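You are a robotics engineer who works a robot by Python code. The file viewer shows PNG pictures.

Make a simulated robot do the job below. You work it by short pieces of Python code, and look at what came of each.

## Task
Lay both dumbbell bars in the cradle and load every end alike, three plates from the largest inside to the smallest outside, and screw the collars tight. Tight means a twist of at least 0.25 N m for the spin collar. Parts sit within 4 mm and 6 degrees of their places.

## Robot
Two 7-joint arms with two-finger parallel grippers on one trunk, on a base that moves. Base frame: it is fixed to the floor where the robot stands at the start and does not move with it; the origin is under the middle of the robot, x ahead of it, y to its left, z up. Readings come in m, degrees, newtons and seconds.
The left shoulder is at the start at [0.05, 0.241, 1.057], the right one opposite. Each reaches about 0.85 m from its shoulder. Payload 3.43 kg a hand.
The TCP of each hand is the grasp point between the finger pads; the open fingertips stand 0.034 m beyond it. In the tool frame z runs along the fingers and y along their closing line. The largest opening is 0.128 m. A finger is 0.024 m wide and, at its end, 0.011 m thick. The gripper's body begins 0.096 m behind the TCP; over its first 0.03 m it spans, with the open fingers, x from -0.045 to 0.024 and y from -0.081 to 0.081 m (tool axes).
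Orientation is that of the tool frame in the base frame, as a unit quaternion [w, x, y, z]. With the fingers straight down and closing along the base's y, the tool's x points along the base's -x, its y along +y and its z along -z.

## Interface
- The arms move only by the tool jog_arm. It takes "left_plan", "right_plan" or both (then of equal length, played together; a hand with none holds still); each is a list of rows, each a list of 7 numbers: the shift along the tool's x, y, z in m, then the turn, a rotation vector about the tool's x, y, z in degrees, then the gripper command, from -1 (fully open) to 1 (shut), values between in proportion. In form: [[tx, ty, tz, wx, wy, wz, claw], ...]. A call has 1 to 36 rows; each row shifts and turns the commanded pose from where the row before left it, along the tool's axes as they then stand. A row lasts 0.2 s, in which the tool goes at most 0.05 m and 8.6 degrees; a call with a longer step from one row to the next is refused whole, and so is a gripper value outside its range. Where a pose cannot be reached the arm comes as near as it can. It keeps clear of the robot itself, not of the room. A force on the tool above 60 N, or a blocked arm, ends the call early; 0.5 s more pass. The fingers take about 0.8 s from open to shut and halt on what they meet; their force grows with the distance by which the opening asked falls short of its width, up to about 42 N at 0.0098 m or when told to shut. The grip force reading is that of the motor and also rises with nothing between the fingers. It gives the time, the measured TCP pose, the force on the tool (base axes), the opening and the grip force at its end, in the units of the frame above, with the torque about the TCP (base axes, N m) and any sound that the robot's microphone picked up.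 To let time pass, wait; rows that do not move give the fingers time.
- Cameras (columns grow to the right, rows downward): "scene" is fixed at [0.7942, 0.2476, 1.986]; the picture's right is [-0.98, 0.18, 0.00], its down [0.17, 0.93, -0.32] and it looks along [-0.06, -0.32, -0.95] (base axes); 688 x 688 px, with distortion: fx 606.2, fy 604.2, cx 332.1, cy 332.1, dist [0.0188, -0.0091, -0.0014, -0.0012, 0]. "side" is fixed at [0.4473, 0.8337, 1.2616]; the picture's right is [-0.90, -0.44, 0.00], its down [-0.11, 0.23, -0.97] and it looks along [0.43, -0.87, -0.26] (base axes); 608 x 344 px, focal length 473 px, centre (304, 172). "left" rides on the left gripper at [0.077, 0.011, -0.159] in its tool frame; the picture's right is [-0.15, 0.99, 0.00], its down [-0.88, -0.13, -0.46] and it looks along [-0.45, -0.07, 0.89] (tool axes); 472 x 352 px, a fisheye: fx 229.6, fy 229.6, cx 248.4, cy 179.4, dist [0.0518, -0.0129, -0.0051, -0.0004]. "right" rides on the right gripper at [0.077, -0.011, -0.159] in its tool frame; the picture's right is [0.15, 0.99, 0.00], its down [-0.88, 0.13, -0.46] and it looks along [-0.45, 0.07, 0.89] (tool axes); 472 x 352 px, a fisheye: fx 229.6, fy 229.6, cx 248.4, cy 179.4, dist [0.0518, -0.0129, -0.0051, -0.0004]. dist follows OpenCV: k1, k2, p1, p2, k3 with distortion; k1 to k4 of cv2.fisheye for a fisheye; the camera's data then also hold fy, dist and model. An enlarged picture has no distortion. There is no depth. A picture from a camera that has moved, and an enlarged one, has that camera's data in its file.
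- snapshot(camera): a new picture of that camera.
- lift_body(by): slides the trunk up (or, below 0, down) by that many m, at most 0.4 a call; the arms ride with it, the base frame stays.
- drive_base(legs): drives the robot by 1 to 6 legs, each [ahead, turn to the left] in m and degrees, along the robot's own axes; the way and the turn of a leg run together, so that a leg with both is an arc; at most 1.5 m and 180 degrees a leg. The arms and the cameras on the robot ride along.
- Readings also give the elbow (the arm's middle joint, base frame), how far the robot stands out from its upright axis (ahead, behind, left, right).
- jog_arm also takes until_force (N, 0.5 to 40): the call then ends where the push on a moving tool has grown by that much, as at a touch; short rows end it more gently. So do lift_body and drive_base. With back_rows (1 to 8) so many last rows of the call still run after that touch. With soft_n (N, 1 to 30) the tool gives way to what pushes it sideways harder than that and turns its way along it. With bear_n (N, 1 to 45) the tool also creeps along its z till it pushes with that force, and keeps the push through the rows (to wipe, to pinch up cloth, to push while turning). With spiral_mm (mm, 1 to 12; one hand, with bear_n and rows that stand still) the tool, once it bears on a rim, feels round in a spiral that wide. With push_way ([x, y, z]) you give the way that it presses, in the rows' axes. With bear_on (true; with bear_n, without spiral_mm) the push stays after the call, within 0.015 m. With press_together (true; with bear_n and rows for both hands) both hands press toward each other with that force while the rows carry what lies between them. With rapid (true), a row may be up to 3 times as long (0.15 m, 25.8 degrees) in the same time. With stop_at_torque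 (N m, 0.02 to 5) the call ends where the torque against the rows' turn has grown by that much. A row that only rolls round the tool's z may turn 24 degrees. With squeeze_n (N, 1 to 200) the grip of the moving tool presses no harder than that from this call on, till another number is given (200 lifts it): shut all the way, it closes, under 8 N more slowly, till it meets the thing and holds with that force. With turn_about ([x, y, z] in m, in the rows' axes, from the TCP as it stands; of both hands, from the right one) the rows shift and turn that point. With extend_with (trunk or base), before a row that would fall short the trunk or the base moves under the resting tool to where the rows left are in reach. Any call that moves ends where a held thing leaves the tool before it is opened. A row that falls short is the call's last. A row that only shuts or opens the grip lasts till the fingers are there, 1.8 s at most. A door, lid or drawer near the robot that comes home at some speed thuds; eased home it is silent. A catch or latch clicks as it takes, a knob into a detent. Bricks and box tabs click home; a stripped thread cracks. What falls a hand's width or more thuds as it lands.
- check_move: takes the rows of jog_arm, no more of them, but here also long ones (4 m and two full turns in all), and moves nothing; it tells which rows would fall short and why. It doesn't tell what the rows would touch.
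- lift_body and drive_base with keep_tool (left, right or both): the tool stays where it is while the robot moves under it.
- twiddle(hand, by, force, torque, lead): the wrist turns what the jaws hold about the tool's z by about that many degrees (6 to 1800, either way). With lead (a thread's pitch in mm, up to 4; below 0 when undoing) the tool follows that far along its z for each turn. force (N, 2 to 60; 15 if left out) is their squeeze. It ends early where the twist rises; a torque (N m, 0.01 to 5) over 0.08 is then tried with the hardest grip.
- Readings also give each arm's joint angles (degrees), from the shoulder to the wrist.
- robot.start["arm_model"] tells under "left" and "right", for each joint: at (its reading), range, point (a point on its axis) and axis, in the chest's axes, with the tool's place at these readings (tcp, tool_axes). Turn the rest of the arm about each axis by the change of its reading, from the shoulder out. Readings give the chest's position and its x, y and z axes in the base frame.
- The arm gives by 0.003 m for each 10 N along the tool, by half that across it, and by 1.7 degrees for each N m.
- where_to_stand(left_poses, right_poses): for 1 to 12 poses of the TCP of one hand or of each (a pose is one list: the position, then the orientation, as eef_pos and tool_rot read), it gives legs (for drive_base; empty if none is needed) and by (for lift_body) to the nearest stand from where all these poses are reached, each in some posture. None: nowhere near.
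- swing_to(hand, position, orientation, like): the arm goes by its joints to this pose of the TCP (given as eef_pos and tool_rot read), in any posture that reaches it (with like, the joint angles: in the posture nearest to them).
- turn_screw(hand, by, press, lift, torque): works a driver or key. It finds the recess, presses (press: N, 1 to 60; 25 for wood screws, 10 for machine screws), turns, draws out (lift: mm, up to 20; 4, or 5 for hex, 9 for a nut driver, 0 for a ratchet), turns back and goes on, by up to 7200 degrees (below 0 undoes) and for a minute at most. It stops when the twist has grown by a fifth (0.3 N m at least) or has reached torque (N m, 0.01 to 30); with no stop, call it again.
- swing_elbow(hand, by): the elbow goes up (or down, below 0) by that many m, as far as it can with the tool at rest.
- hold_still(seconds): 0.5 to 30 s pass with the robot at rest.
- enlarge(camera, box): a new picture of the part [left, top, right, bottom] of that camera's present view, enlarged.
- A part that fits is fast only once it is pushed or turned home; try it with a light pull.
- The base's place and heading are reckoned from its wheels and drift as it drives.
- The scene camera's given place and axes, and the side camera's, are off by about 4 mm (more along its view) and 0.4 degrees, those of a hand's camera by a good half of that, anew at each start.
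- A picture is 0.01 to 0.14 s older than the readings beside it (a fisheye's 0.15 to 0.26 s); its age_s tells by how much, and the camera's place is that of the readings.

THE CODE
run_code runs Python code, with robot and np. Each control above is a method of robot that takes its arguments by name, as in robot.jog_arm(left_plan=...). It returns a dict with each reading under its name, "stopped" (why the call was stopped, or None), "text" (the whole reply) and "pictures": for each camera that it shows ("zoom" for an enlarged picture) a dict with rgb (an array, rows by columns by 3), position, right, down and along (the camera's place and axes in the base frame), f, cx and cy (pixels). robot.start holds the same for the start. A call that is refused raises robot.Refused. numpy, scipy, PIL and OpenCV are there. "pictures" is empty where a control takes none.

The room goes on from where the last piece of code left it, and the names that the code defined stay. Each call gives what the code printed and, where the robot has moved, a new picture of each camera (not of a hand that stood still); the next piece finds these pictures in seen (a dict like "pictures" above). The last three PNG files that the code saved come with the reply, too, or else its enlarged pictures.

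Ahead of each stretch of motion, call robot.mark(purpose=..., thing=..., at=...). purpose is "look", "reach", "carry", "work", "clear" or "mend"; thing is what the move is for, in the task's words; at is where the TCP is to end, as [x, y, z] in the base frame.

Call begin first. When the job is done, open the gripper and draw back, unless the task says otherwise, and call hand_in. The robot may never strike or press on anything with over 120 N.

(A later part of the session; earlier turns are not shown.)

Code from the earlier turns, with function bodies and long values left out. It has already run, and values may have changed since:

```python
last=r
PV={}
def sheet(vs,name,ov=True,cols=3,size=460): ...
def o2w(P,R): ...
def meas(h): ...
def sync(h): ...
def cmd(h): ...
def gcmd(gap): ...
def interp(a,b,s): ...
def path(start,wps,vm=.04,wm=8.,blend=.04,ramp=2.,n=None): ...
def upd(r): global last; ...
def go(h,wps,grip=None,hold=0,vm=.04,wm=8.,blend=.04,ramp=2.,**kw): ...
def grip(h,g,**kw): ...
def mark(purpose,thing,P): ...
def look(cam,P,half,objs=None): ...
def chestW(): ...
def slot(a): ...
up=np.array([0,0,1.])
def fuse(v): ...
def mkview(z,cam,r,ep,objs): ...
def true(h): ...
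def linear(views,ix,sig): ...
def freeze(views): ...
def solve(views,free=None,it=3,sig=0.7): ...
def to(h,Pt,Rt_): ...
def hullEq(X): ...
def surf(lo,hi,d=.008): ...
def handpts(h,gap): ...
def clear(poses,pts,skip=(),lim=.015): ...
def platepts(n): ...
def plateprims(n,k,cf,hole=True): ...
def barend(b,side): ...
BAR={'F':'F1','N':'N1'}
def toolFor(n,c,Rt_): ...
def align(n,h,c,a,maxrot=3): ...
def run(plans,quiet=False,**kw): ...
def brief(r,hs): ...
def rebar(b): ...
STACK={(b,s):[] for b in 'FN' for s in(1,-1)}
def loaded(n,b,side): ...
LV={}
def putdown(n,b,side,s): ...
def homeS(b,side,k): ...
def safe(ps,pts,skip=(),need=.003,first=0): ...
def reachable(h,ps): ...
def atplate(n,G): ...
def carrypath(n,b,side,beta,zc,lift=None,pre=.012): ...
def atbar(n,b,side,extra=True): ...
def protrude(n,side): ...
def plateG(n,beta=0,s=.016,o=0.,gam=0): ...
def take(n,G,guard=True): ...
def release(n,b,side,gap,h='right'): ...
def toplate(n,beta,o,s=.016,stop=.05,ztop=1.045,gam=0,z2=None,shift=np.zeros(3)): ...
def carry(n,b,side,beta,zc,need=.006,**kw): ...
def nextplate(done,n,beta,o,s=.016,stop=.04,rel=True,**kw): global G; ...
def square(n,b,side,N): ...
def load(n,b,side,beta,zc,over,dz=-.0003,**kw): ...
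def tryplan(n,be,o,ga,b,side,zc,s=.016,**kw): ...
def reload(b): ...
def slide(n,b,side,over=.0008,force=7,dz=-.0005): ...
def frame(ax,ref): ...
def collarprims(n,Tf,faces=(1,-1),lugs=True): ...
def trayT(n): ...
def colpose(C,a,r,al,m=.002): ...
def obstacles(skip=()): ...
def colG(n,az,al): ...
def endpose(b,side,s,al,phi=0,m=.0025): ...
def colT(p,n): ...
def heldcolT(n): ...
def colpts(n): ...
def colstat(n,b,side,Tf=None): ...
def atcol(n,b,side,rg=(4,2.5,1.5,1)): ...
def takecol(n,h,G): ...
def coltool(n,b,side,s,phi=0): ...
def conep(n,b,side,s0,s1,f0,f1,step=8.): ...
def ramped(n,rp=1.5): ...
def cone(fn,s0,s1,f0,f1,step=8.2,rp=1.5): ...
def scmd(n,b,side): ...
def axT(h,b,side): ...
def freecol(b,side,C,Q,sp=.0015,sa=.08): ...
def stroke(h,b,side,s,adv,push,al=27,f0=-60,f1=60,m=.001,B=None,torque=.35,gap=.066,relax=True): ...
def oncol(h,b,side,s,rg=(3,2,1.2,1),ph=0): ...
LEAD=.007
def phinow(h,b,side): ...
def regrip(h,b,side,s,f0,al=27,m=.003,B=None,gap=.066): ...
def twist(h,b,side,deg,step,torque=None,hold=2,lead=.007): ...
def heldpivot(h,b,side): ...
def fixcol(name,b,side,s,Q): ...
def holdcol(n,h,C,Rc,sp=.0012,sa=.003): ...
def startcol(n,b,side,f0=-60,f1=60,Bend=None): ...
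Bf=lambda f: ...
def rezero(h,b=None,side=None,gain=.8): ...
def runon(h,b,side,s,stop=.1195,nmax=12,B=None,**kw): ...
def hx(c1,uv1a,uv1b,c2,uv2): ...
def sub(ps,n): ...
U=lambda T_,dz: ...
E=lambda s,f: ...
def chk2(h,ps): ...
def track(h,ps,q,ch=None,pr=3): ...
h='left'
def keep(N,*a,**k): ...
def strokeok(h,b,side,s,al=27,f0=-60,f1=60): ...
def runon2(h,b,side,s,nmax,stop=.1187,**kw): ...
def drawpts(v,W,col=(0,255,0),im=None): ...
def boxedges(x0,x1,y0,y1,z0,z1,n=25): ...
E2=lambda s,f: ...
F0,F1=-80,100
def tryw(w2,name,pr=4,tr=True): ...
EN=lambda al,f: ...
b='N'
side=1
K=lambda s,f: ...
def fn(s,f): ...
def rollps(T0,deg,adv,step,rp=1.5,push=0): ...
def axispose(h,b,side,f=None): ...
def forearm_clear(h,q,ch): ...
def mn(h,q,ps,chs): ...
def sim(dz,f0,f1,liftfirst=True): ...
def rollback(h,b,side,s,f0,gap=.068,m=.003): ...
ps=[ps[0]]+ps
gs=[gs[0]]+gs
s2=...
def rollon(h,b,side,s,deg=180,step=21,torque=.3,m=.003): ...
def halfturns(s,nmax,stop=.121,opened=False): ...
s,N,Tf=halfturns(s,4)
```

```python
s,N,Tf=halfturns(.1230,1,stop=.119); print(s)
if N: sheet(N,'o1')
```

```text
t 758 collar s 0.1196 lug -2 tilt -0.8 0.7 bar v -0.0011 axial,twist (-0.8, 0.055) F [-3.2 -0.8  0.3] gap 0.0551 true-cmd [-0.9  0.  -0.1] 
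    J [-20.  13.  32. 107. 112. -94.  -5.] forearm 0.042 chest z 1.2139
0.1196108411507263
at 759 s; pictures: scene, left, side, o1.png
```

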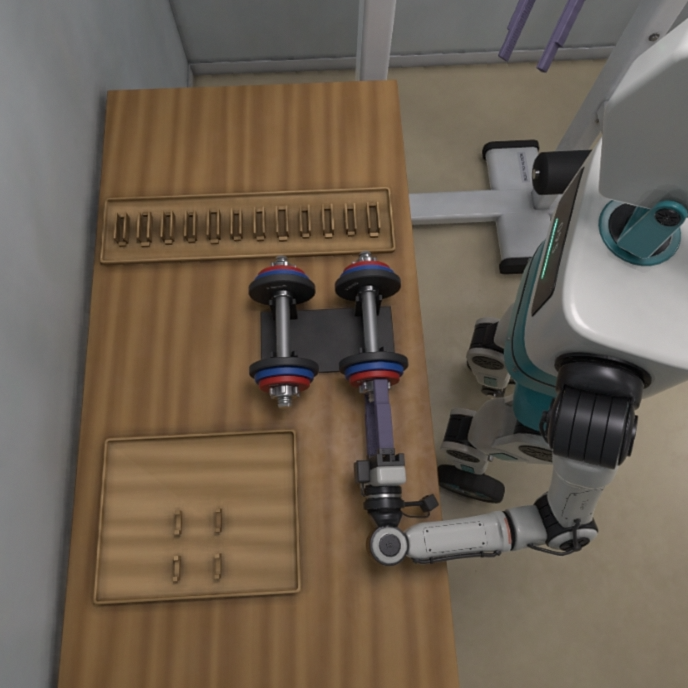

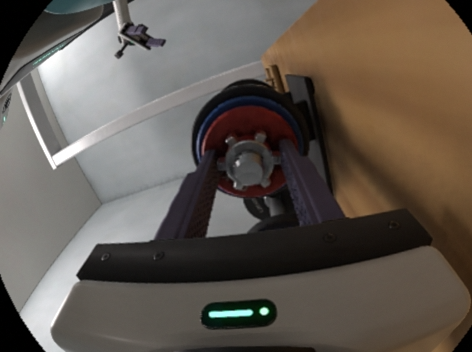

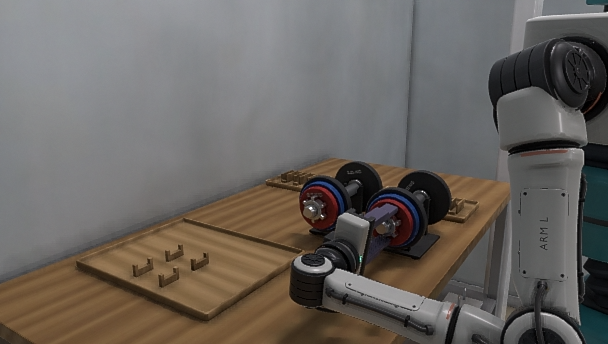

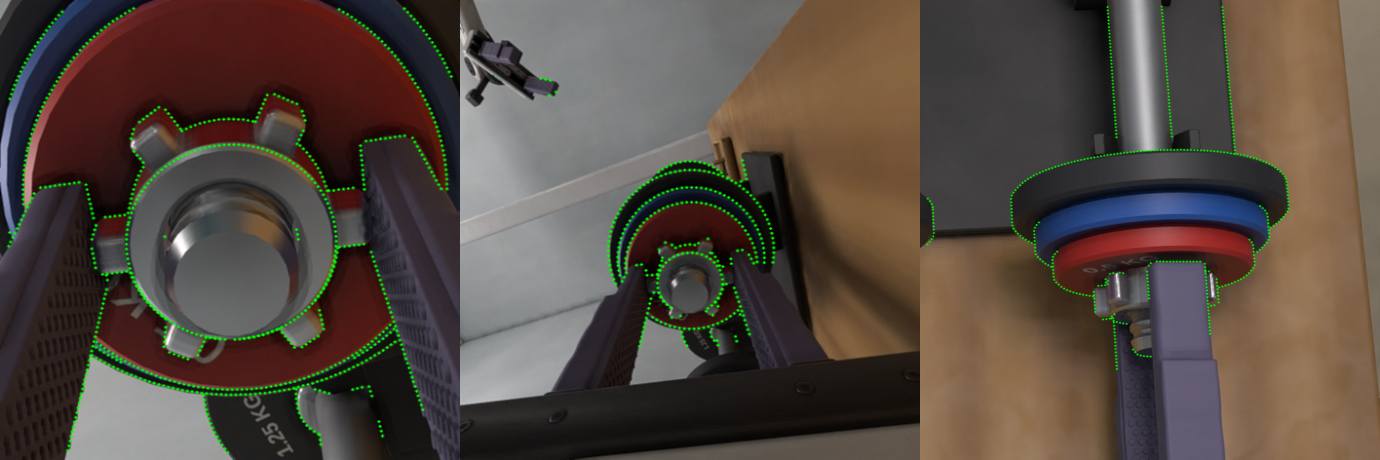

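```python
rezero(h); f=phinow(h,b,side); print(f); ps,gs=rollback(h,b,side,s,f-120)
if reachable(h,ps):
    r=run({h:(ps,gs)},quiet=True)
    r=rollon(h,b,side,s,deg=75,step=4,torque=.3); brief(r); print(phinow(h,b,side),axT(h,b,side))
    s2,N,Tf=oncol(h,b,side,.1187,rg=(2.5,1.5,1)); sheet(N,'o1')
```

```text
99.99940518690973
Traceback (most recent call last):
  File "code140", line 4, in <module>
    r=rollon(h,b,side,s,deg=75,step=4,torque=.3); brief(r); print(phinow(h,b,side),axT(h,b,side))
                                                  ~~~~~^^^
TypeError: brief() missing 1 required positional argument: 'hs'
at 764 s; pictures: scene, left, side
```

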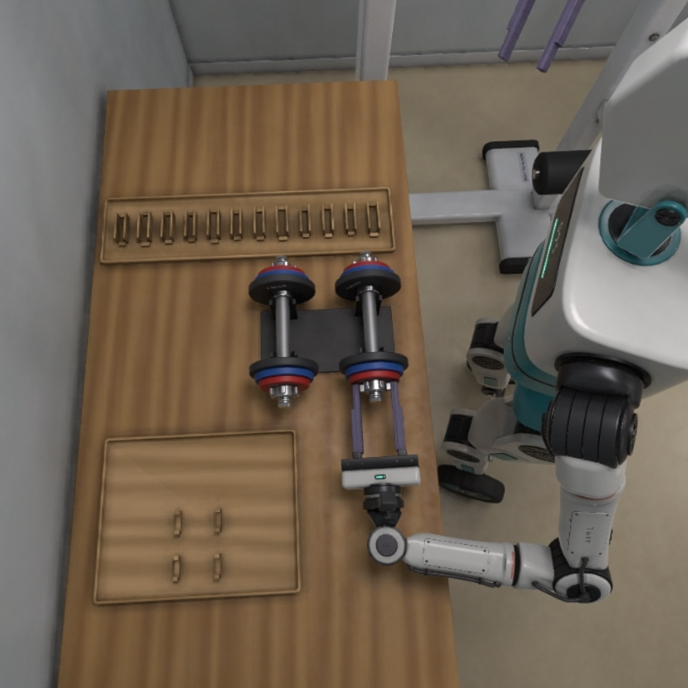

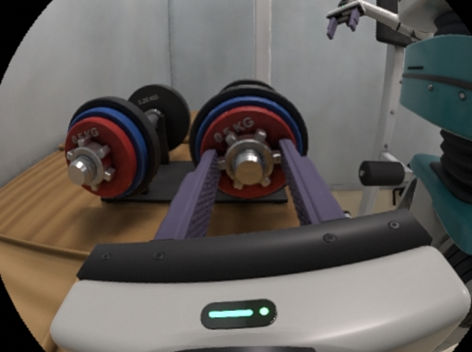

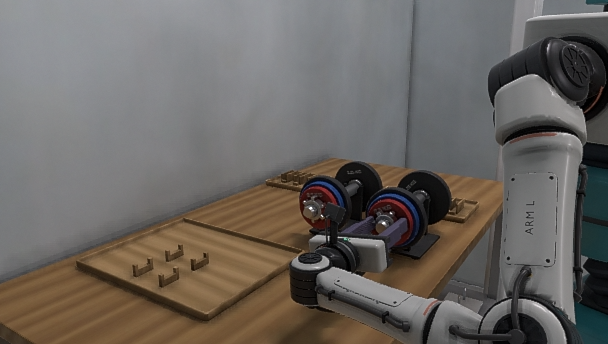

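```python
print(last['stopped'],phinow(h,b,side),axT(h,b,side),last[h+'_finger_gap'])
s2,N,Tf=oncol(h,b,side,.1187,rg=(2.5,1.5,1)); sheet(N,'o1')
```

```text
stopped in row 8 (left hand): the torque grew by the amount asked; the commanded pose is now the measured one -8.626806093804262 (-0.6, 0.047) 0.0554
t 764 collar s 0.1196 lug -2 tilt -1.7 -0.5 bar v -0.0011 axial,twist (-0.6, 0.047) F [ 0.5 -0.6 -0.2] gap 0.0554 true-cmd [ 0.  -0.2 -0.6] stopped in row 8 (left hand): the torque grew by the amount asked; the commanded pose is now the measured one
at 764 s; pictures: o1.png
```

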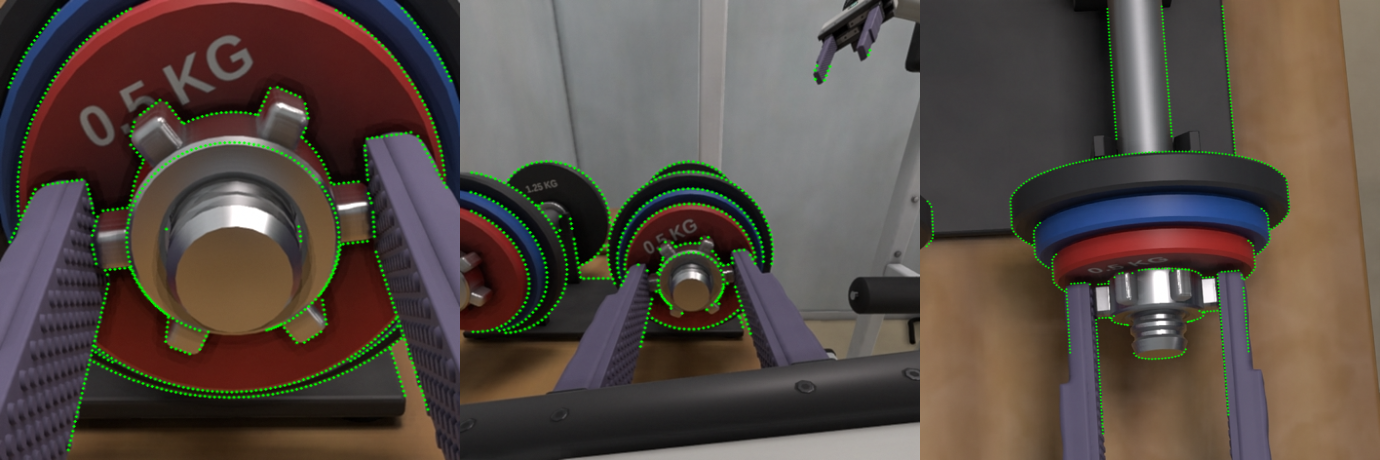

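```python
twist(h,b,side,22,2.0,torque=1.2)
if axT(h,b,side)[1]<.4: twist(h,b,side,3,.6,lead=0,hold=3)
s2,N,Tf=oncol(h,b,side,.1187,rg=(2.5,1.5,1)); sheet(N,'o1')
```

```text
t 766 phi 13.4 axial,twist (0.8, 0.521) F [-3.9  0.8  1.4] gap 0.0554  []
t 766 collar s 0.1191 lug -1 tilt -0.2 -0.9 bar v -0.0011 axial,twist (0.8, 0.521) F [-3.9  0.8  1.4] gap 0.0554 true-cmd [-0.2  0.4 -0.6]
at 766 s; pictures: scene, left, side, o1.png
```

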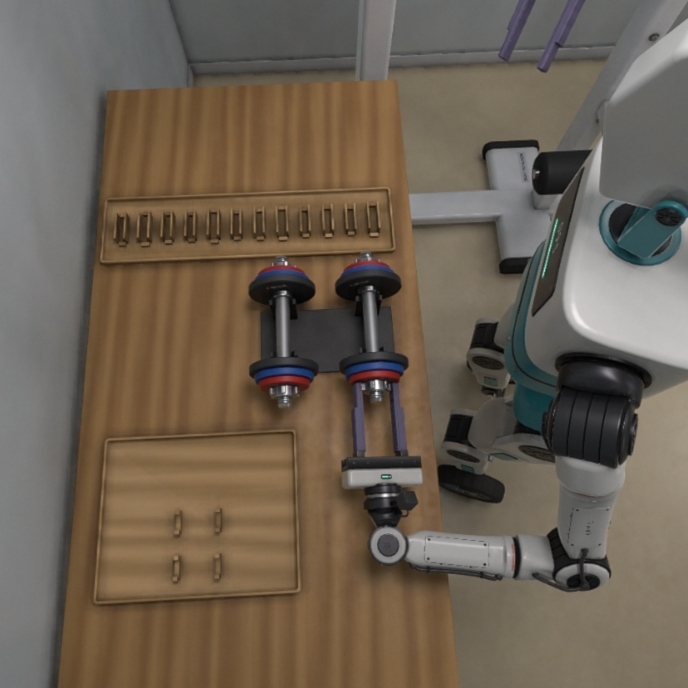

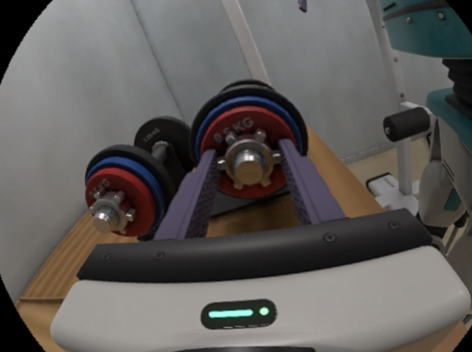

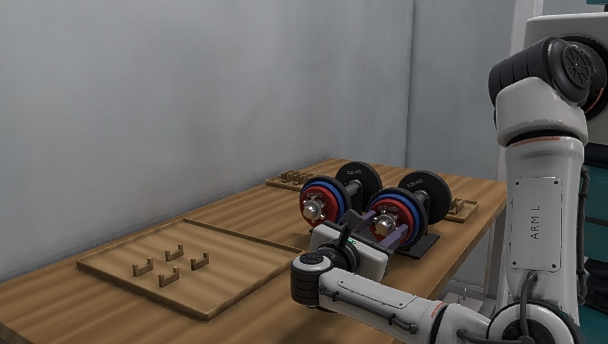

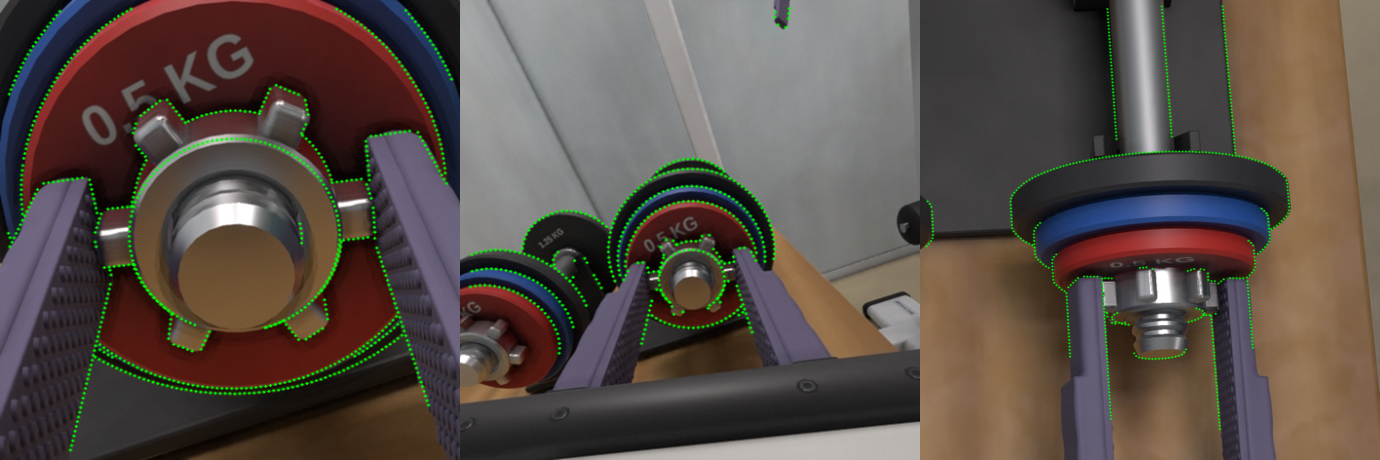

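```python
fixcol('cNL',b,side,.119,Tf(PV)[1])
c0=cmd(h); z_=c0[1][:,2]
w=[(c0[0]-z_*.06,c0[1]),(c0[0]-z_*.09+up*.15+np.array([.02,0,0]),endpose('N',1,.2,12,0)[1])]
ps=path(c0,w); q,mc=mn(h,np.radians(last['left_joint angles']),ps,[chestW()]*len(ps)); print(np.degrees(q).round(),mc)
if safe(ps,handpts(h,.075),skip=('cNL',),need=.002) and reachable(h,ps) and mc>.02:
    mark('clear','spin collar',w[-1][0])
    r=grip(h,gcmd(.08))
    if last[h+'_finger_gap']>.07: r=go(h,w,grip=-1.0,hold=2)
print(last['left_finger_gap'],last['right_finger_gap'])
```

```text
[-36.  46.  52. 117. 136. -83. 112.] 0.05401337755863514
rows 8 near {'R2': (0.0109, 0)}
l t=767.0 P [0.668  0.1256 0.9352] err [ 0.6 -0.4 -0.3] F [-0.5 -0.1 -0.7] T [-0.01 -0.    0.02] gap 0.08 J -26 24 24 107 121 -82 76
l t=769.2 P [0.6873 0.2154 1.0856] err [-0.1 -0.5 -0.1] F [ 0.4  0.7 -0.3] T [-0.    0.03  0.  ] gap 0.128 J -36 46 52 117 136 -84 111
0.128 0.0662
at 769 s; pictures: scene, left, side
```

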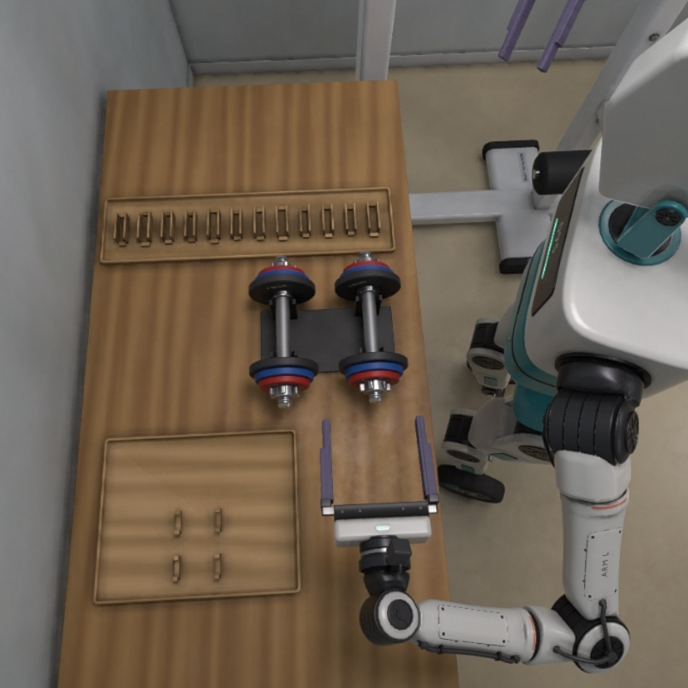

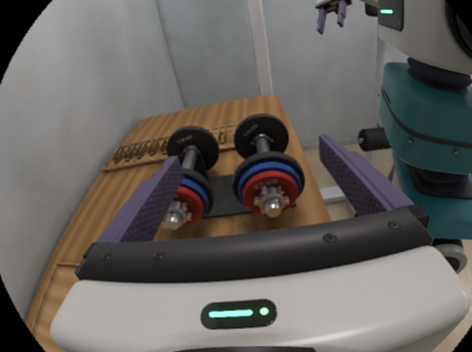

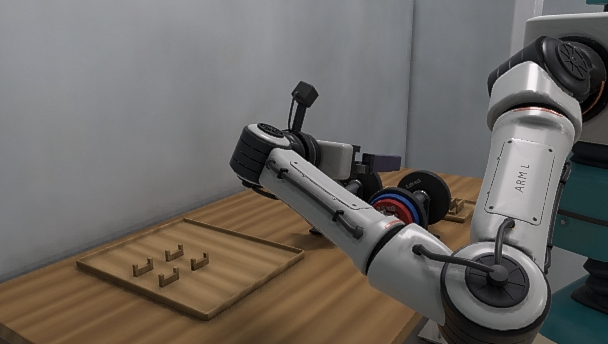

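```python
for b_ in 'FN': reload(b_)
NOSIDE=True; V=[]
for b_ in 'FN':
    for sd_ in(1,-1):
        c,a=barend(b_,sd_); V.append(look('scene',c+a*.09,.08))
for b_ in 'FN':
    c,a=barend(b_,1); V.append(look('left',c+a*.06,.10))
for b_ in 'FN':
    c,a=barend(b_,-1); V.append(look('right',c+a*.09,.09))
keep(V); sheet(V,'o1',cols=4,size=400); sheet(V,'o2',ov=False,cols=4,size=400)
for b_ in 'FN':
    print(b_,{k[len(BAR[b_]):]:round(float(v),4) for k,v in PV.items() if k.startswith(BAR[b_]+'_')}, barend(b_,1))
    for sd_ in(1,-1): print('  ',sd_,[(n_,round(PV[LV[n_]+'_s'],4),round(np.degrees(np.hypot(PV[LV[n_]+'_ta'],PV[LV[n_]+'_tb'])),1)) for n_ in STACK[(b_,sd_)]])
print(slot(1),slot(-1))
```

```text
0 scene 274 med 0.06 mm | 1 scene 407 med 0.09 mm | 2 scene 271 med 0.07 mm | 3 scene 402 med 0.07 mm | 4 left 244 med 0.11 mm | 5 left 345 med 0.08 mm | 6 right 212 med 0.16 mm | 7 right 374 med 0.15 mm | 
F {'_u': 0.0004, '_v': 0.0005, '_z': 0.0001, '_a': -0.0017, '_b': 0.0003} (array([ 0.8281, -0.019 ,  0.9348]), array([-0.0008,  1.    ,  0.0003]))
   1 [('K5', np.float64(0.0775), np.float64(0.2)), ('B6', np.float64(0.0914), np.float64(0.0)), ('R4', np.float64(0.1039), np.float64(0.2))]
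   -1 [('K8', np.float64(0.0776), np.float64(0.2)), ('B10', np.float64(0.0917), np.float64(0.4)), ('R7', np.float64(0.1038), np.float64(0.1))]
N {'_u': 0.0003, '_v': -0.0009, '_z': 0.0, '_a': -0.0019, '_b': -0.0004} (array([ 0.668 , -0.0208,  0.9348]), array([-0.0005,  1.    , -0.0004]))
   1 [('K1', np.float64(0.0776), np.float64(0.1)), ('B3', np.float64(0.0914), np.float64(0.0)), ('R2', np.float64(0.104), np.float64(0.1))]
   -1 [('K11', np.float64(0.0775), np.float64(0.2)), ('B12', np.float64(0.0916), np.float64(0.2)), ('R9', np.float64(0.1039), np.float64(0.1))]
[ 0.8277 -0.0195  0.9347] [ 0.6677 -0.0199  0.9347]
at 769 s; pictures: o1.png, o2.png
```

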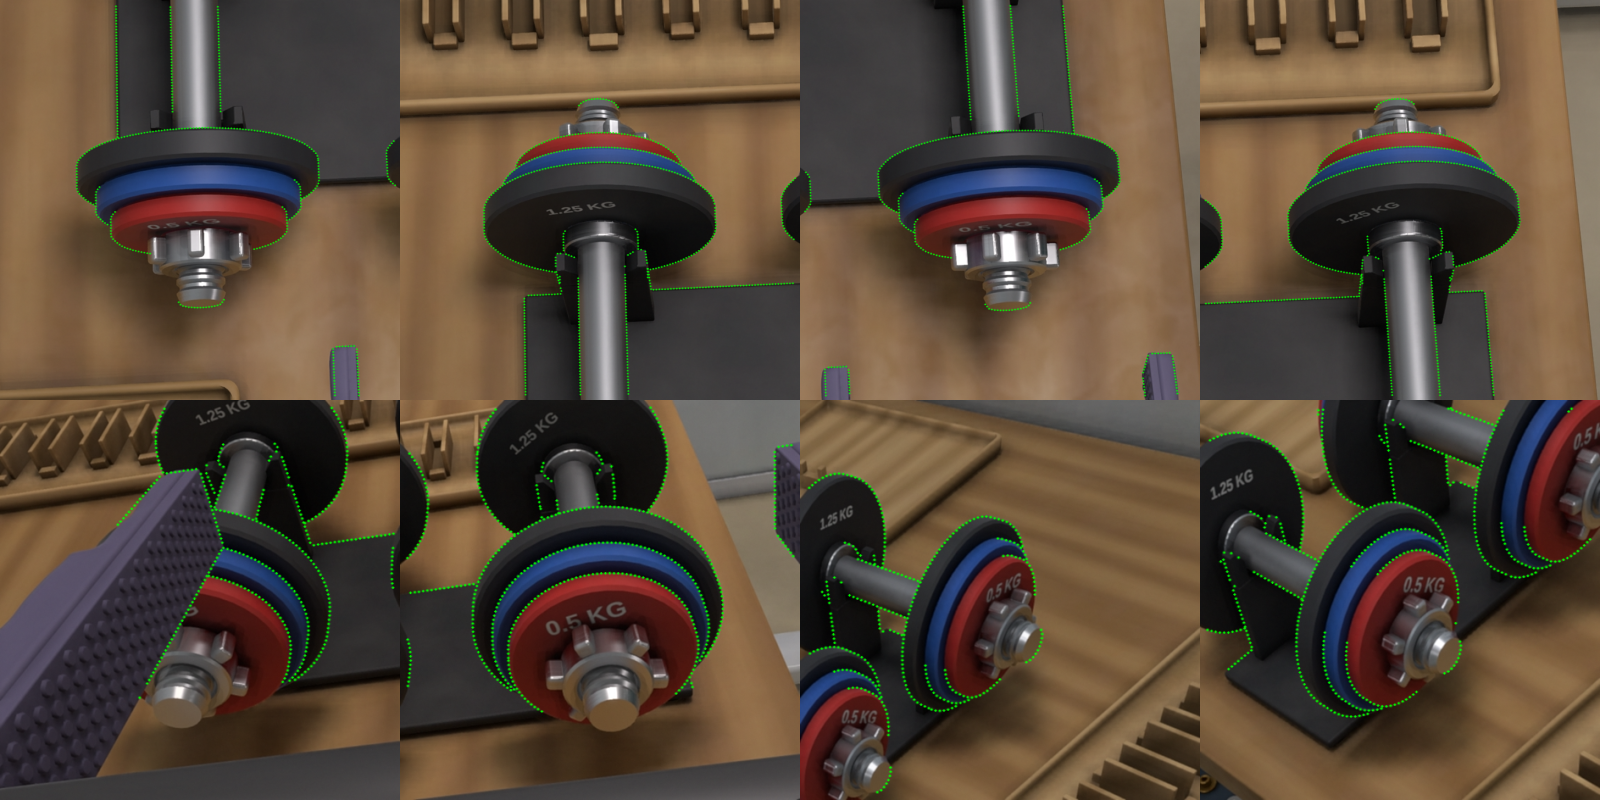

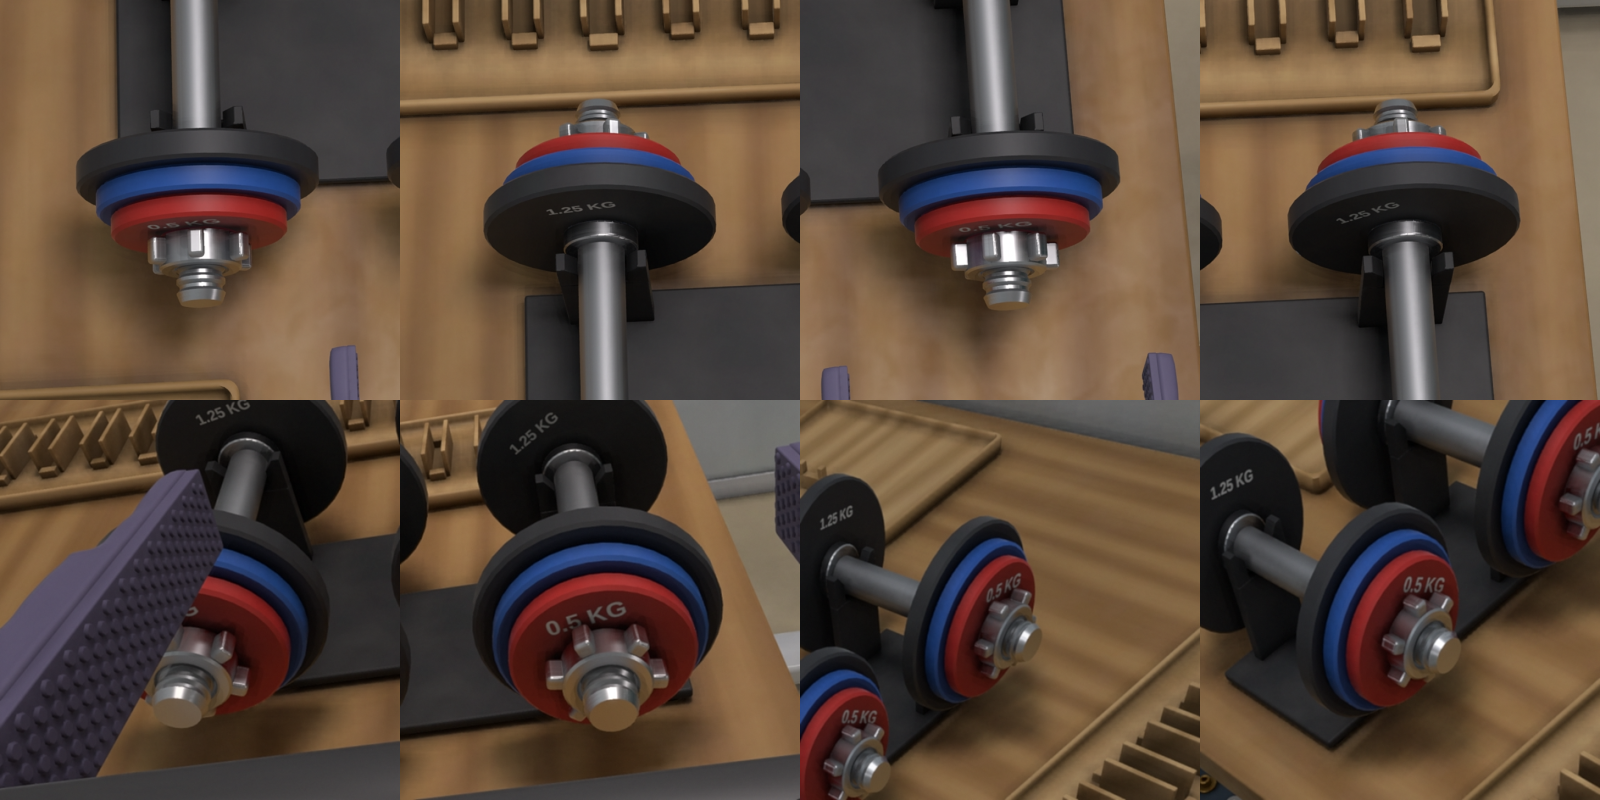

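Request:
hand_in()

```text
Handed in.
```

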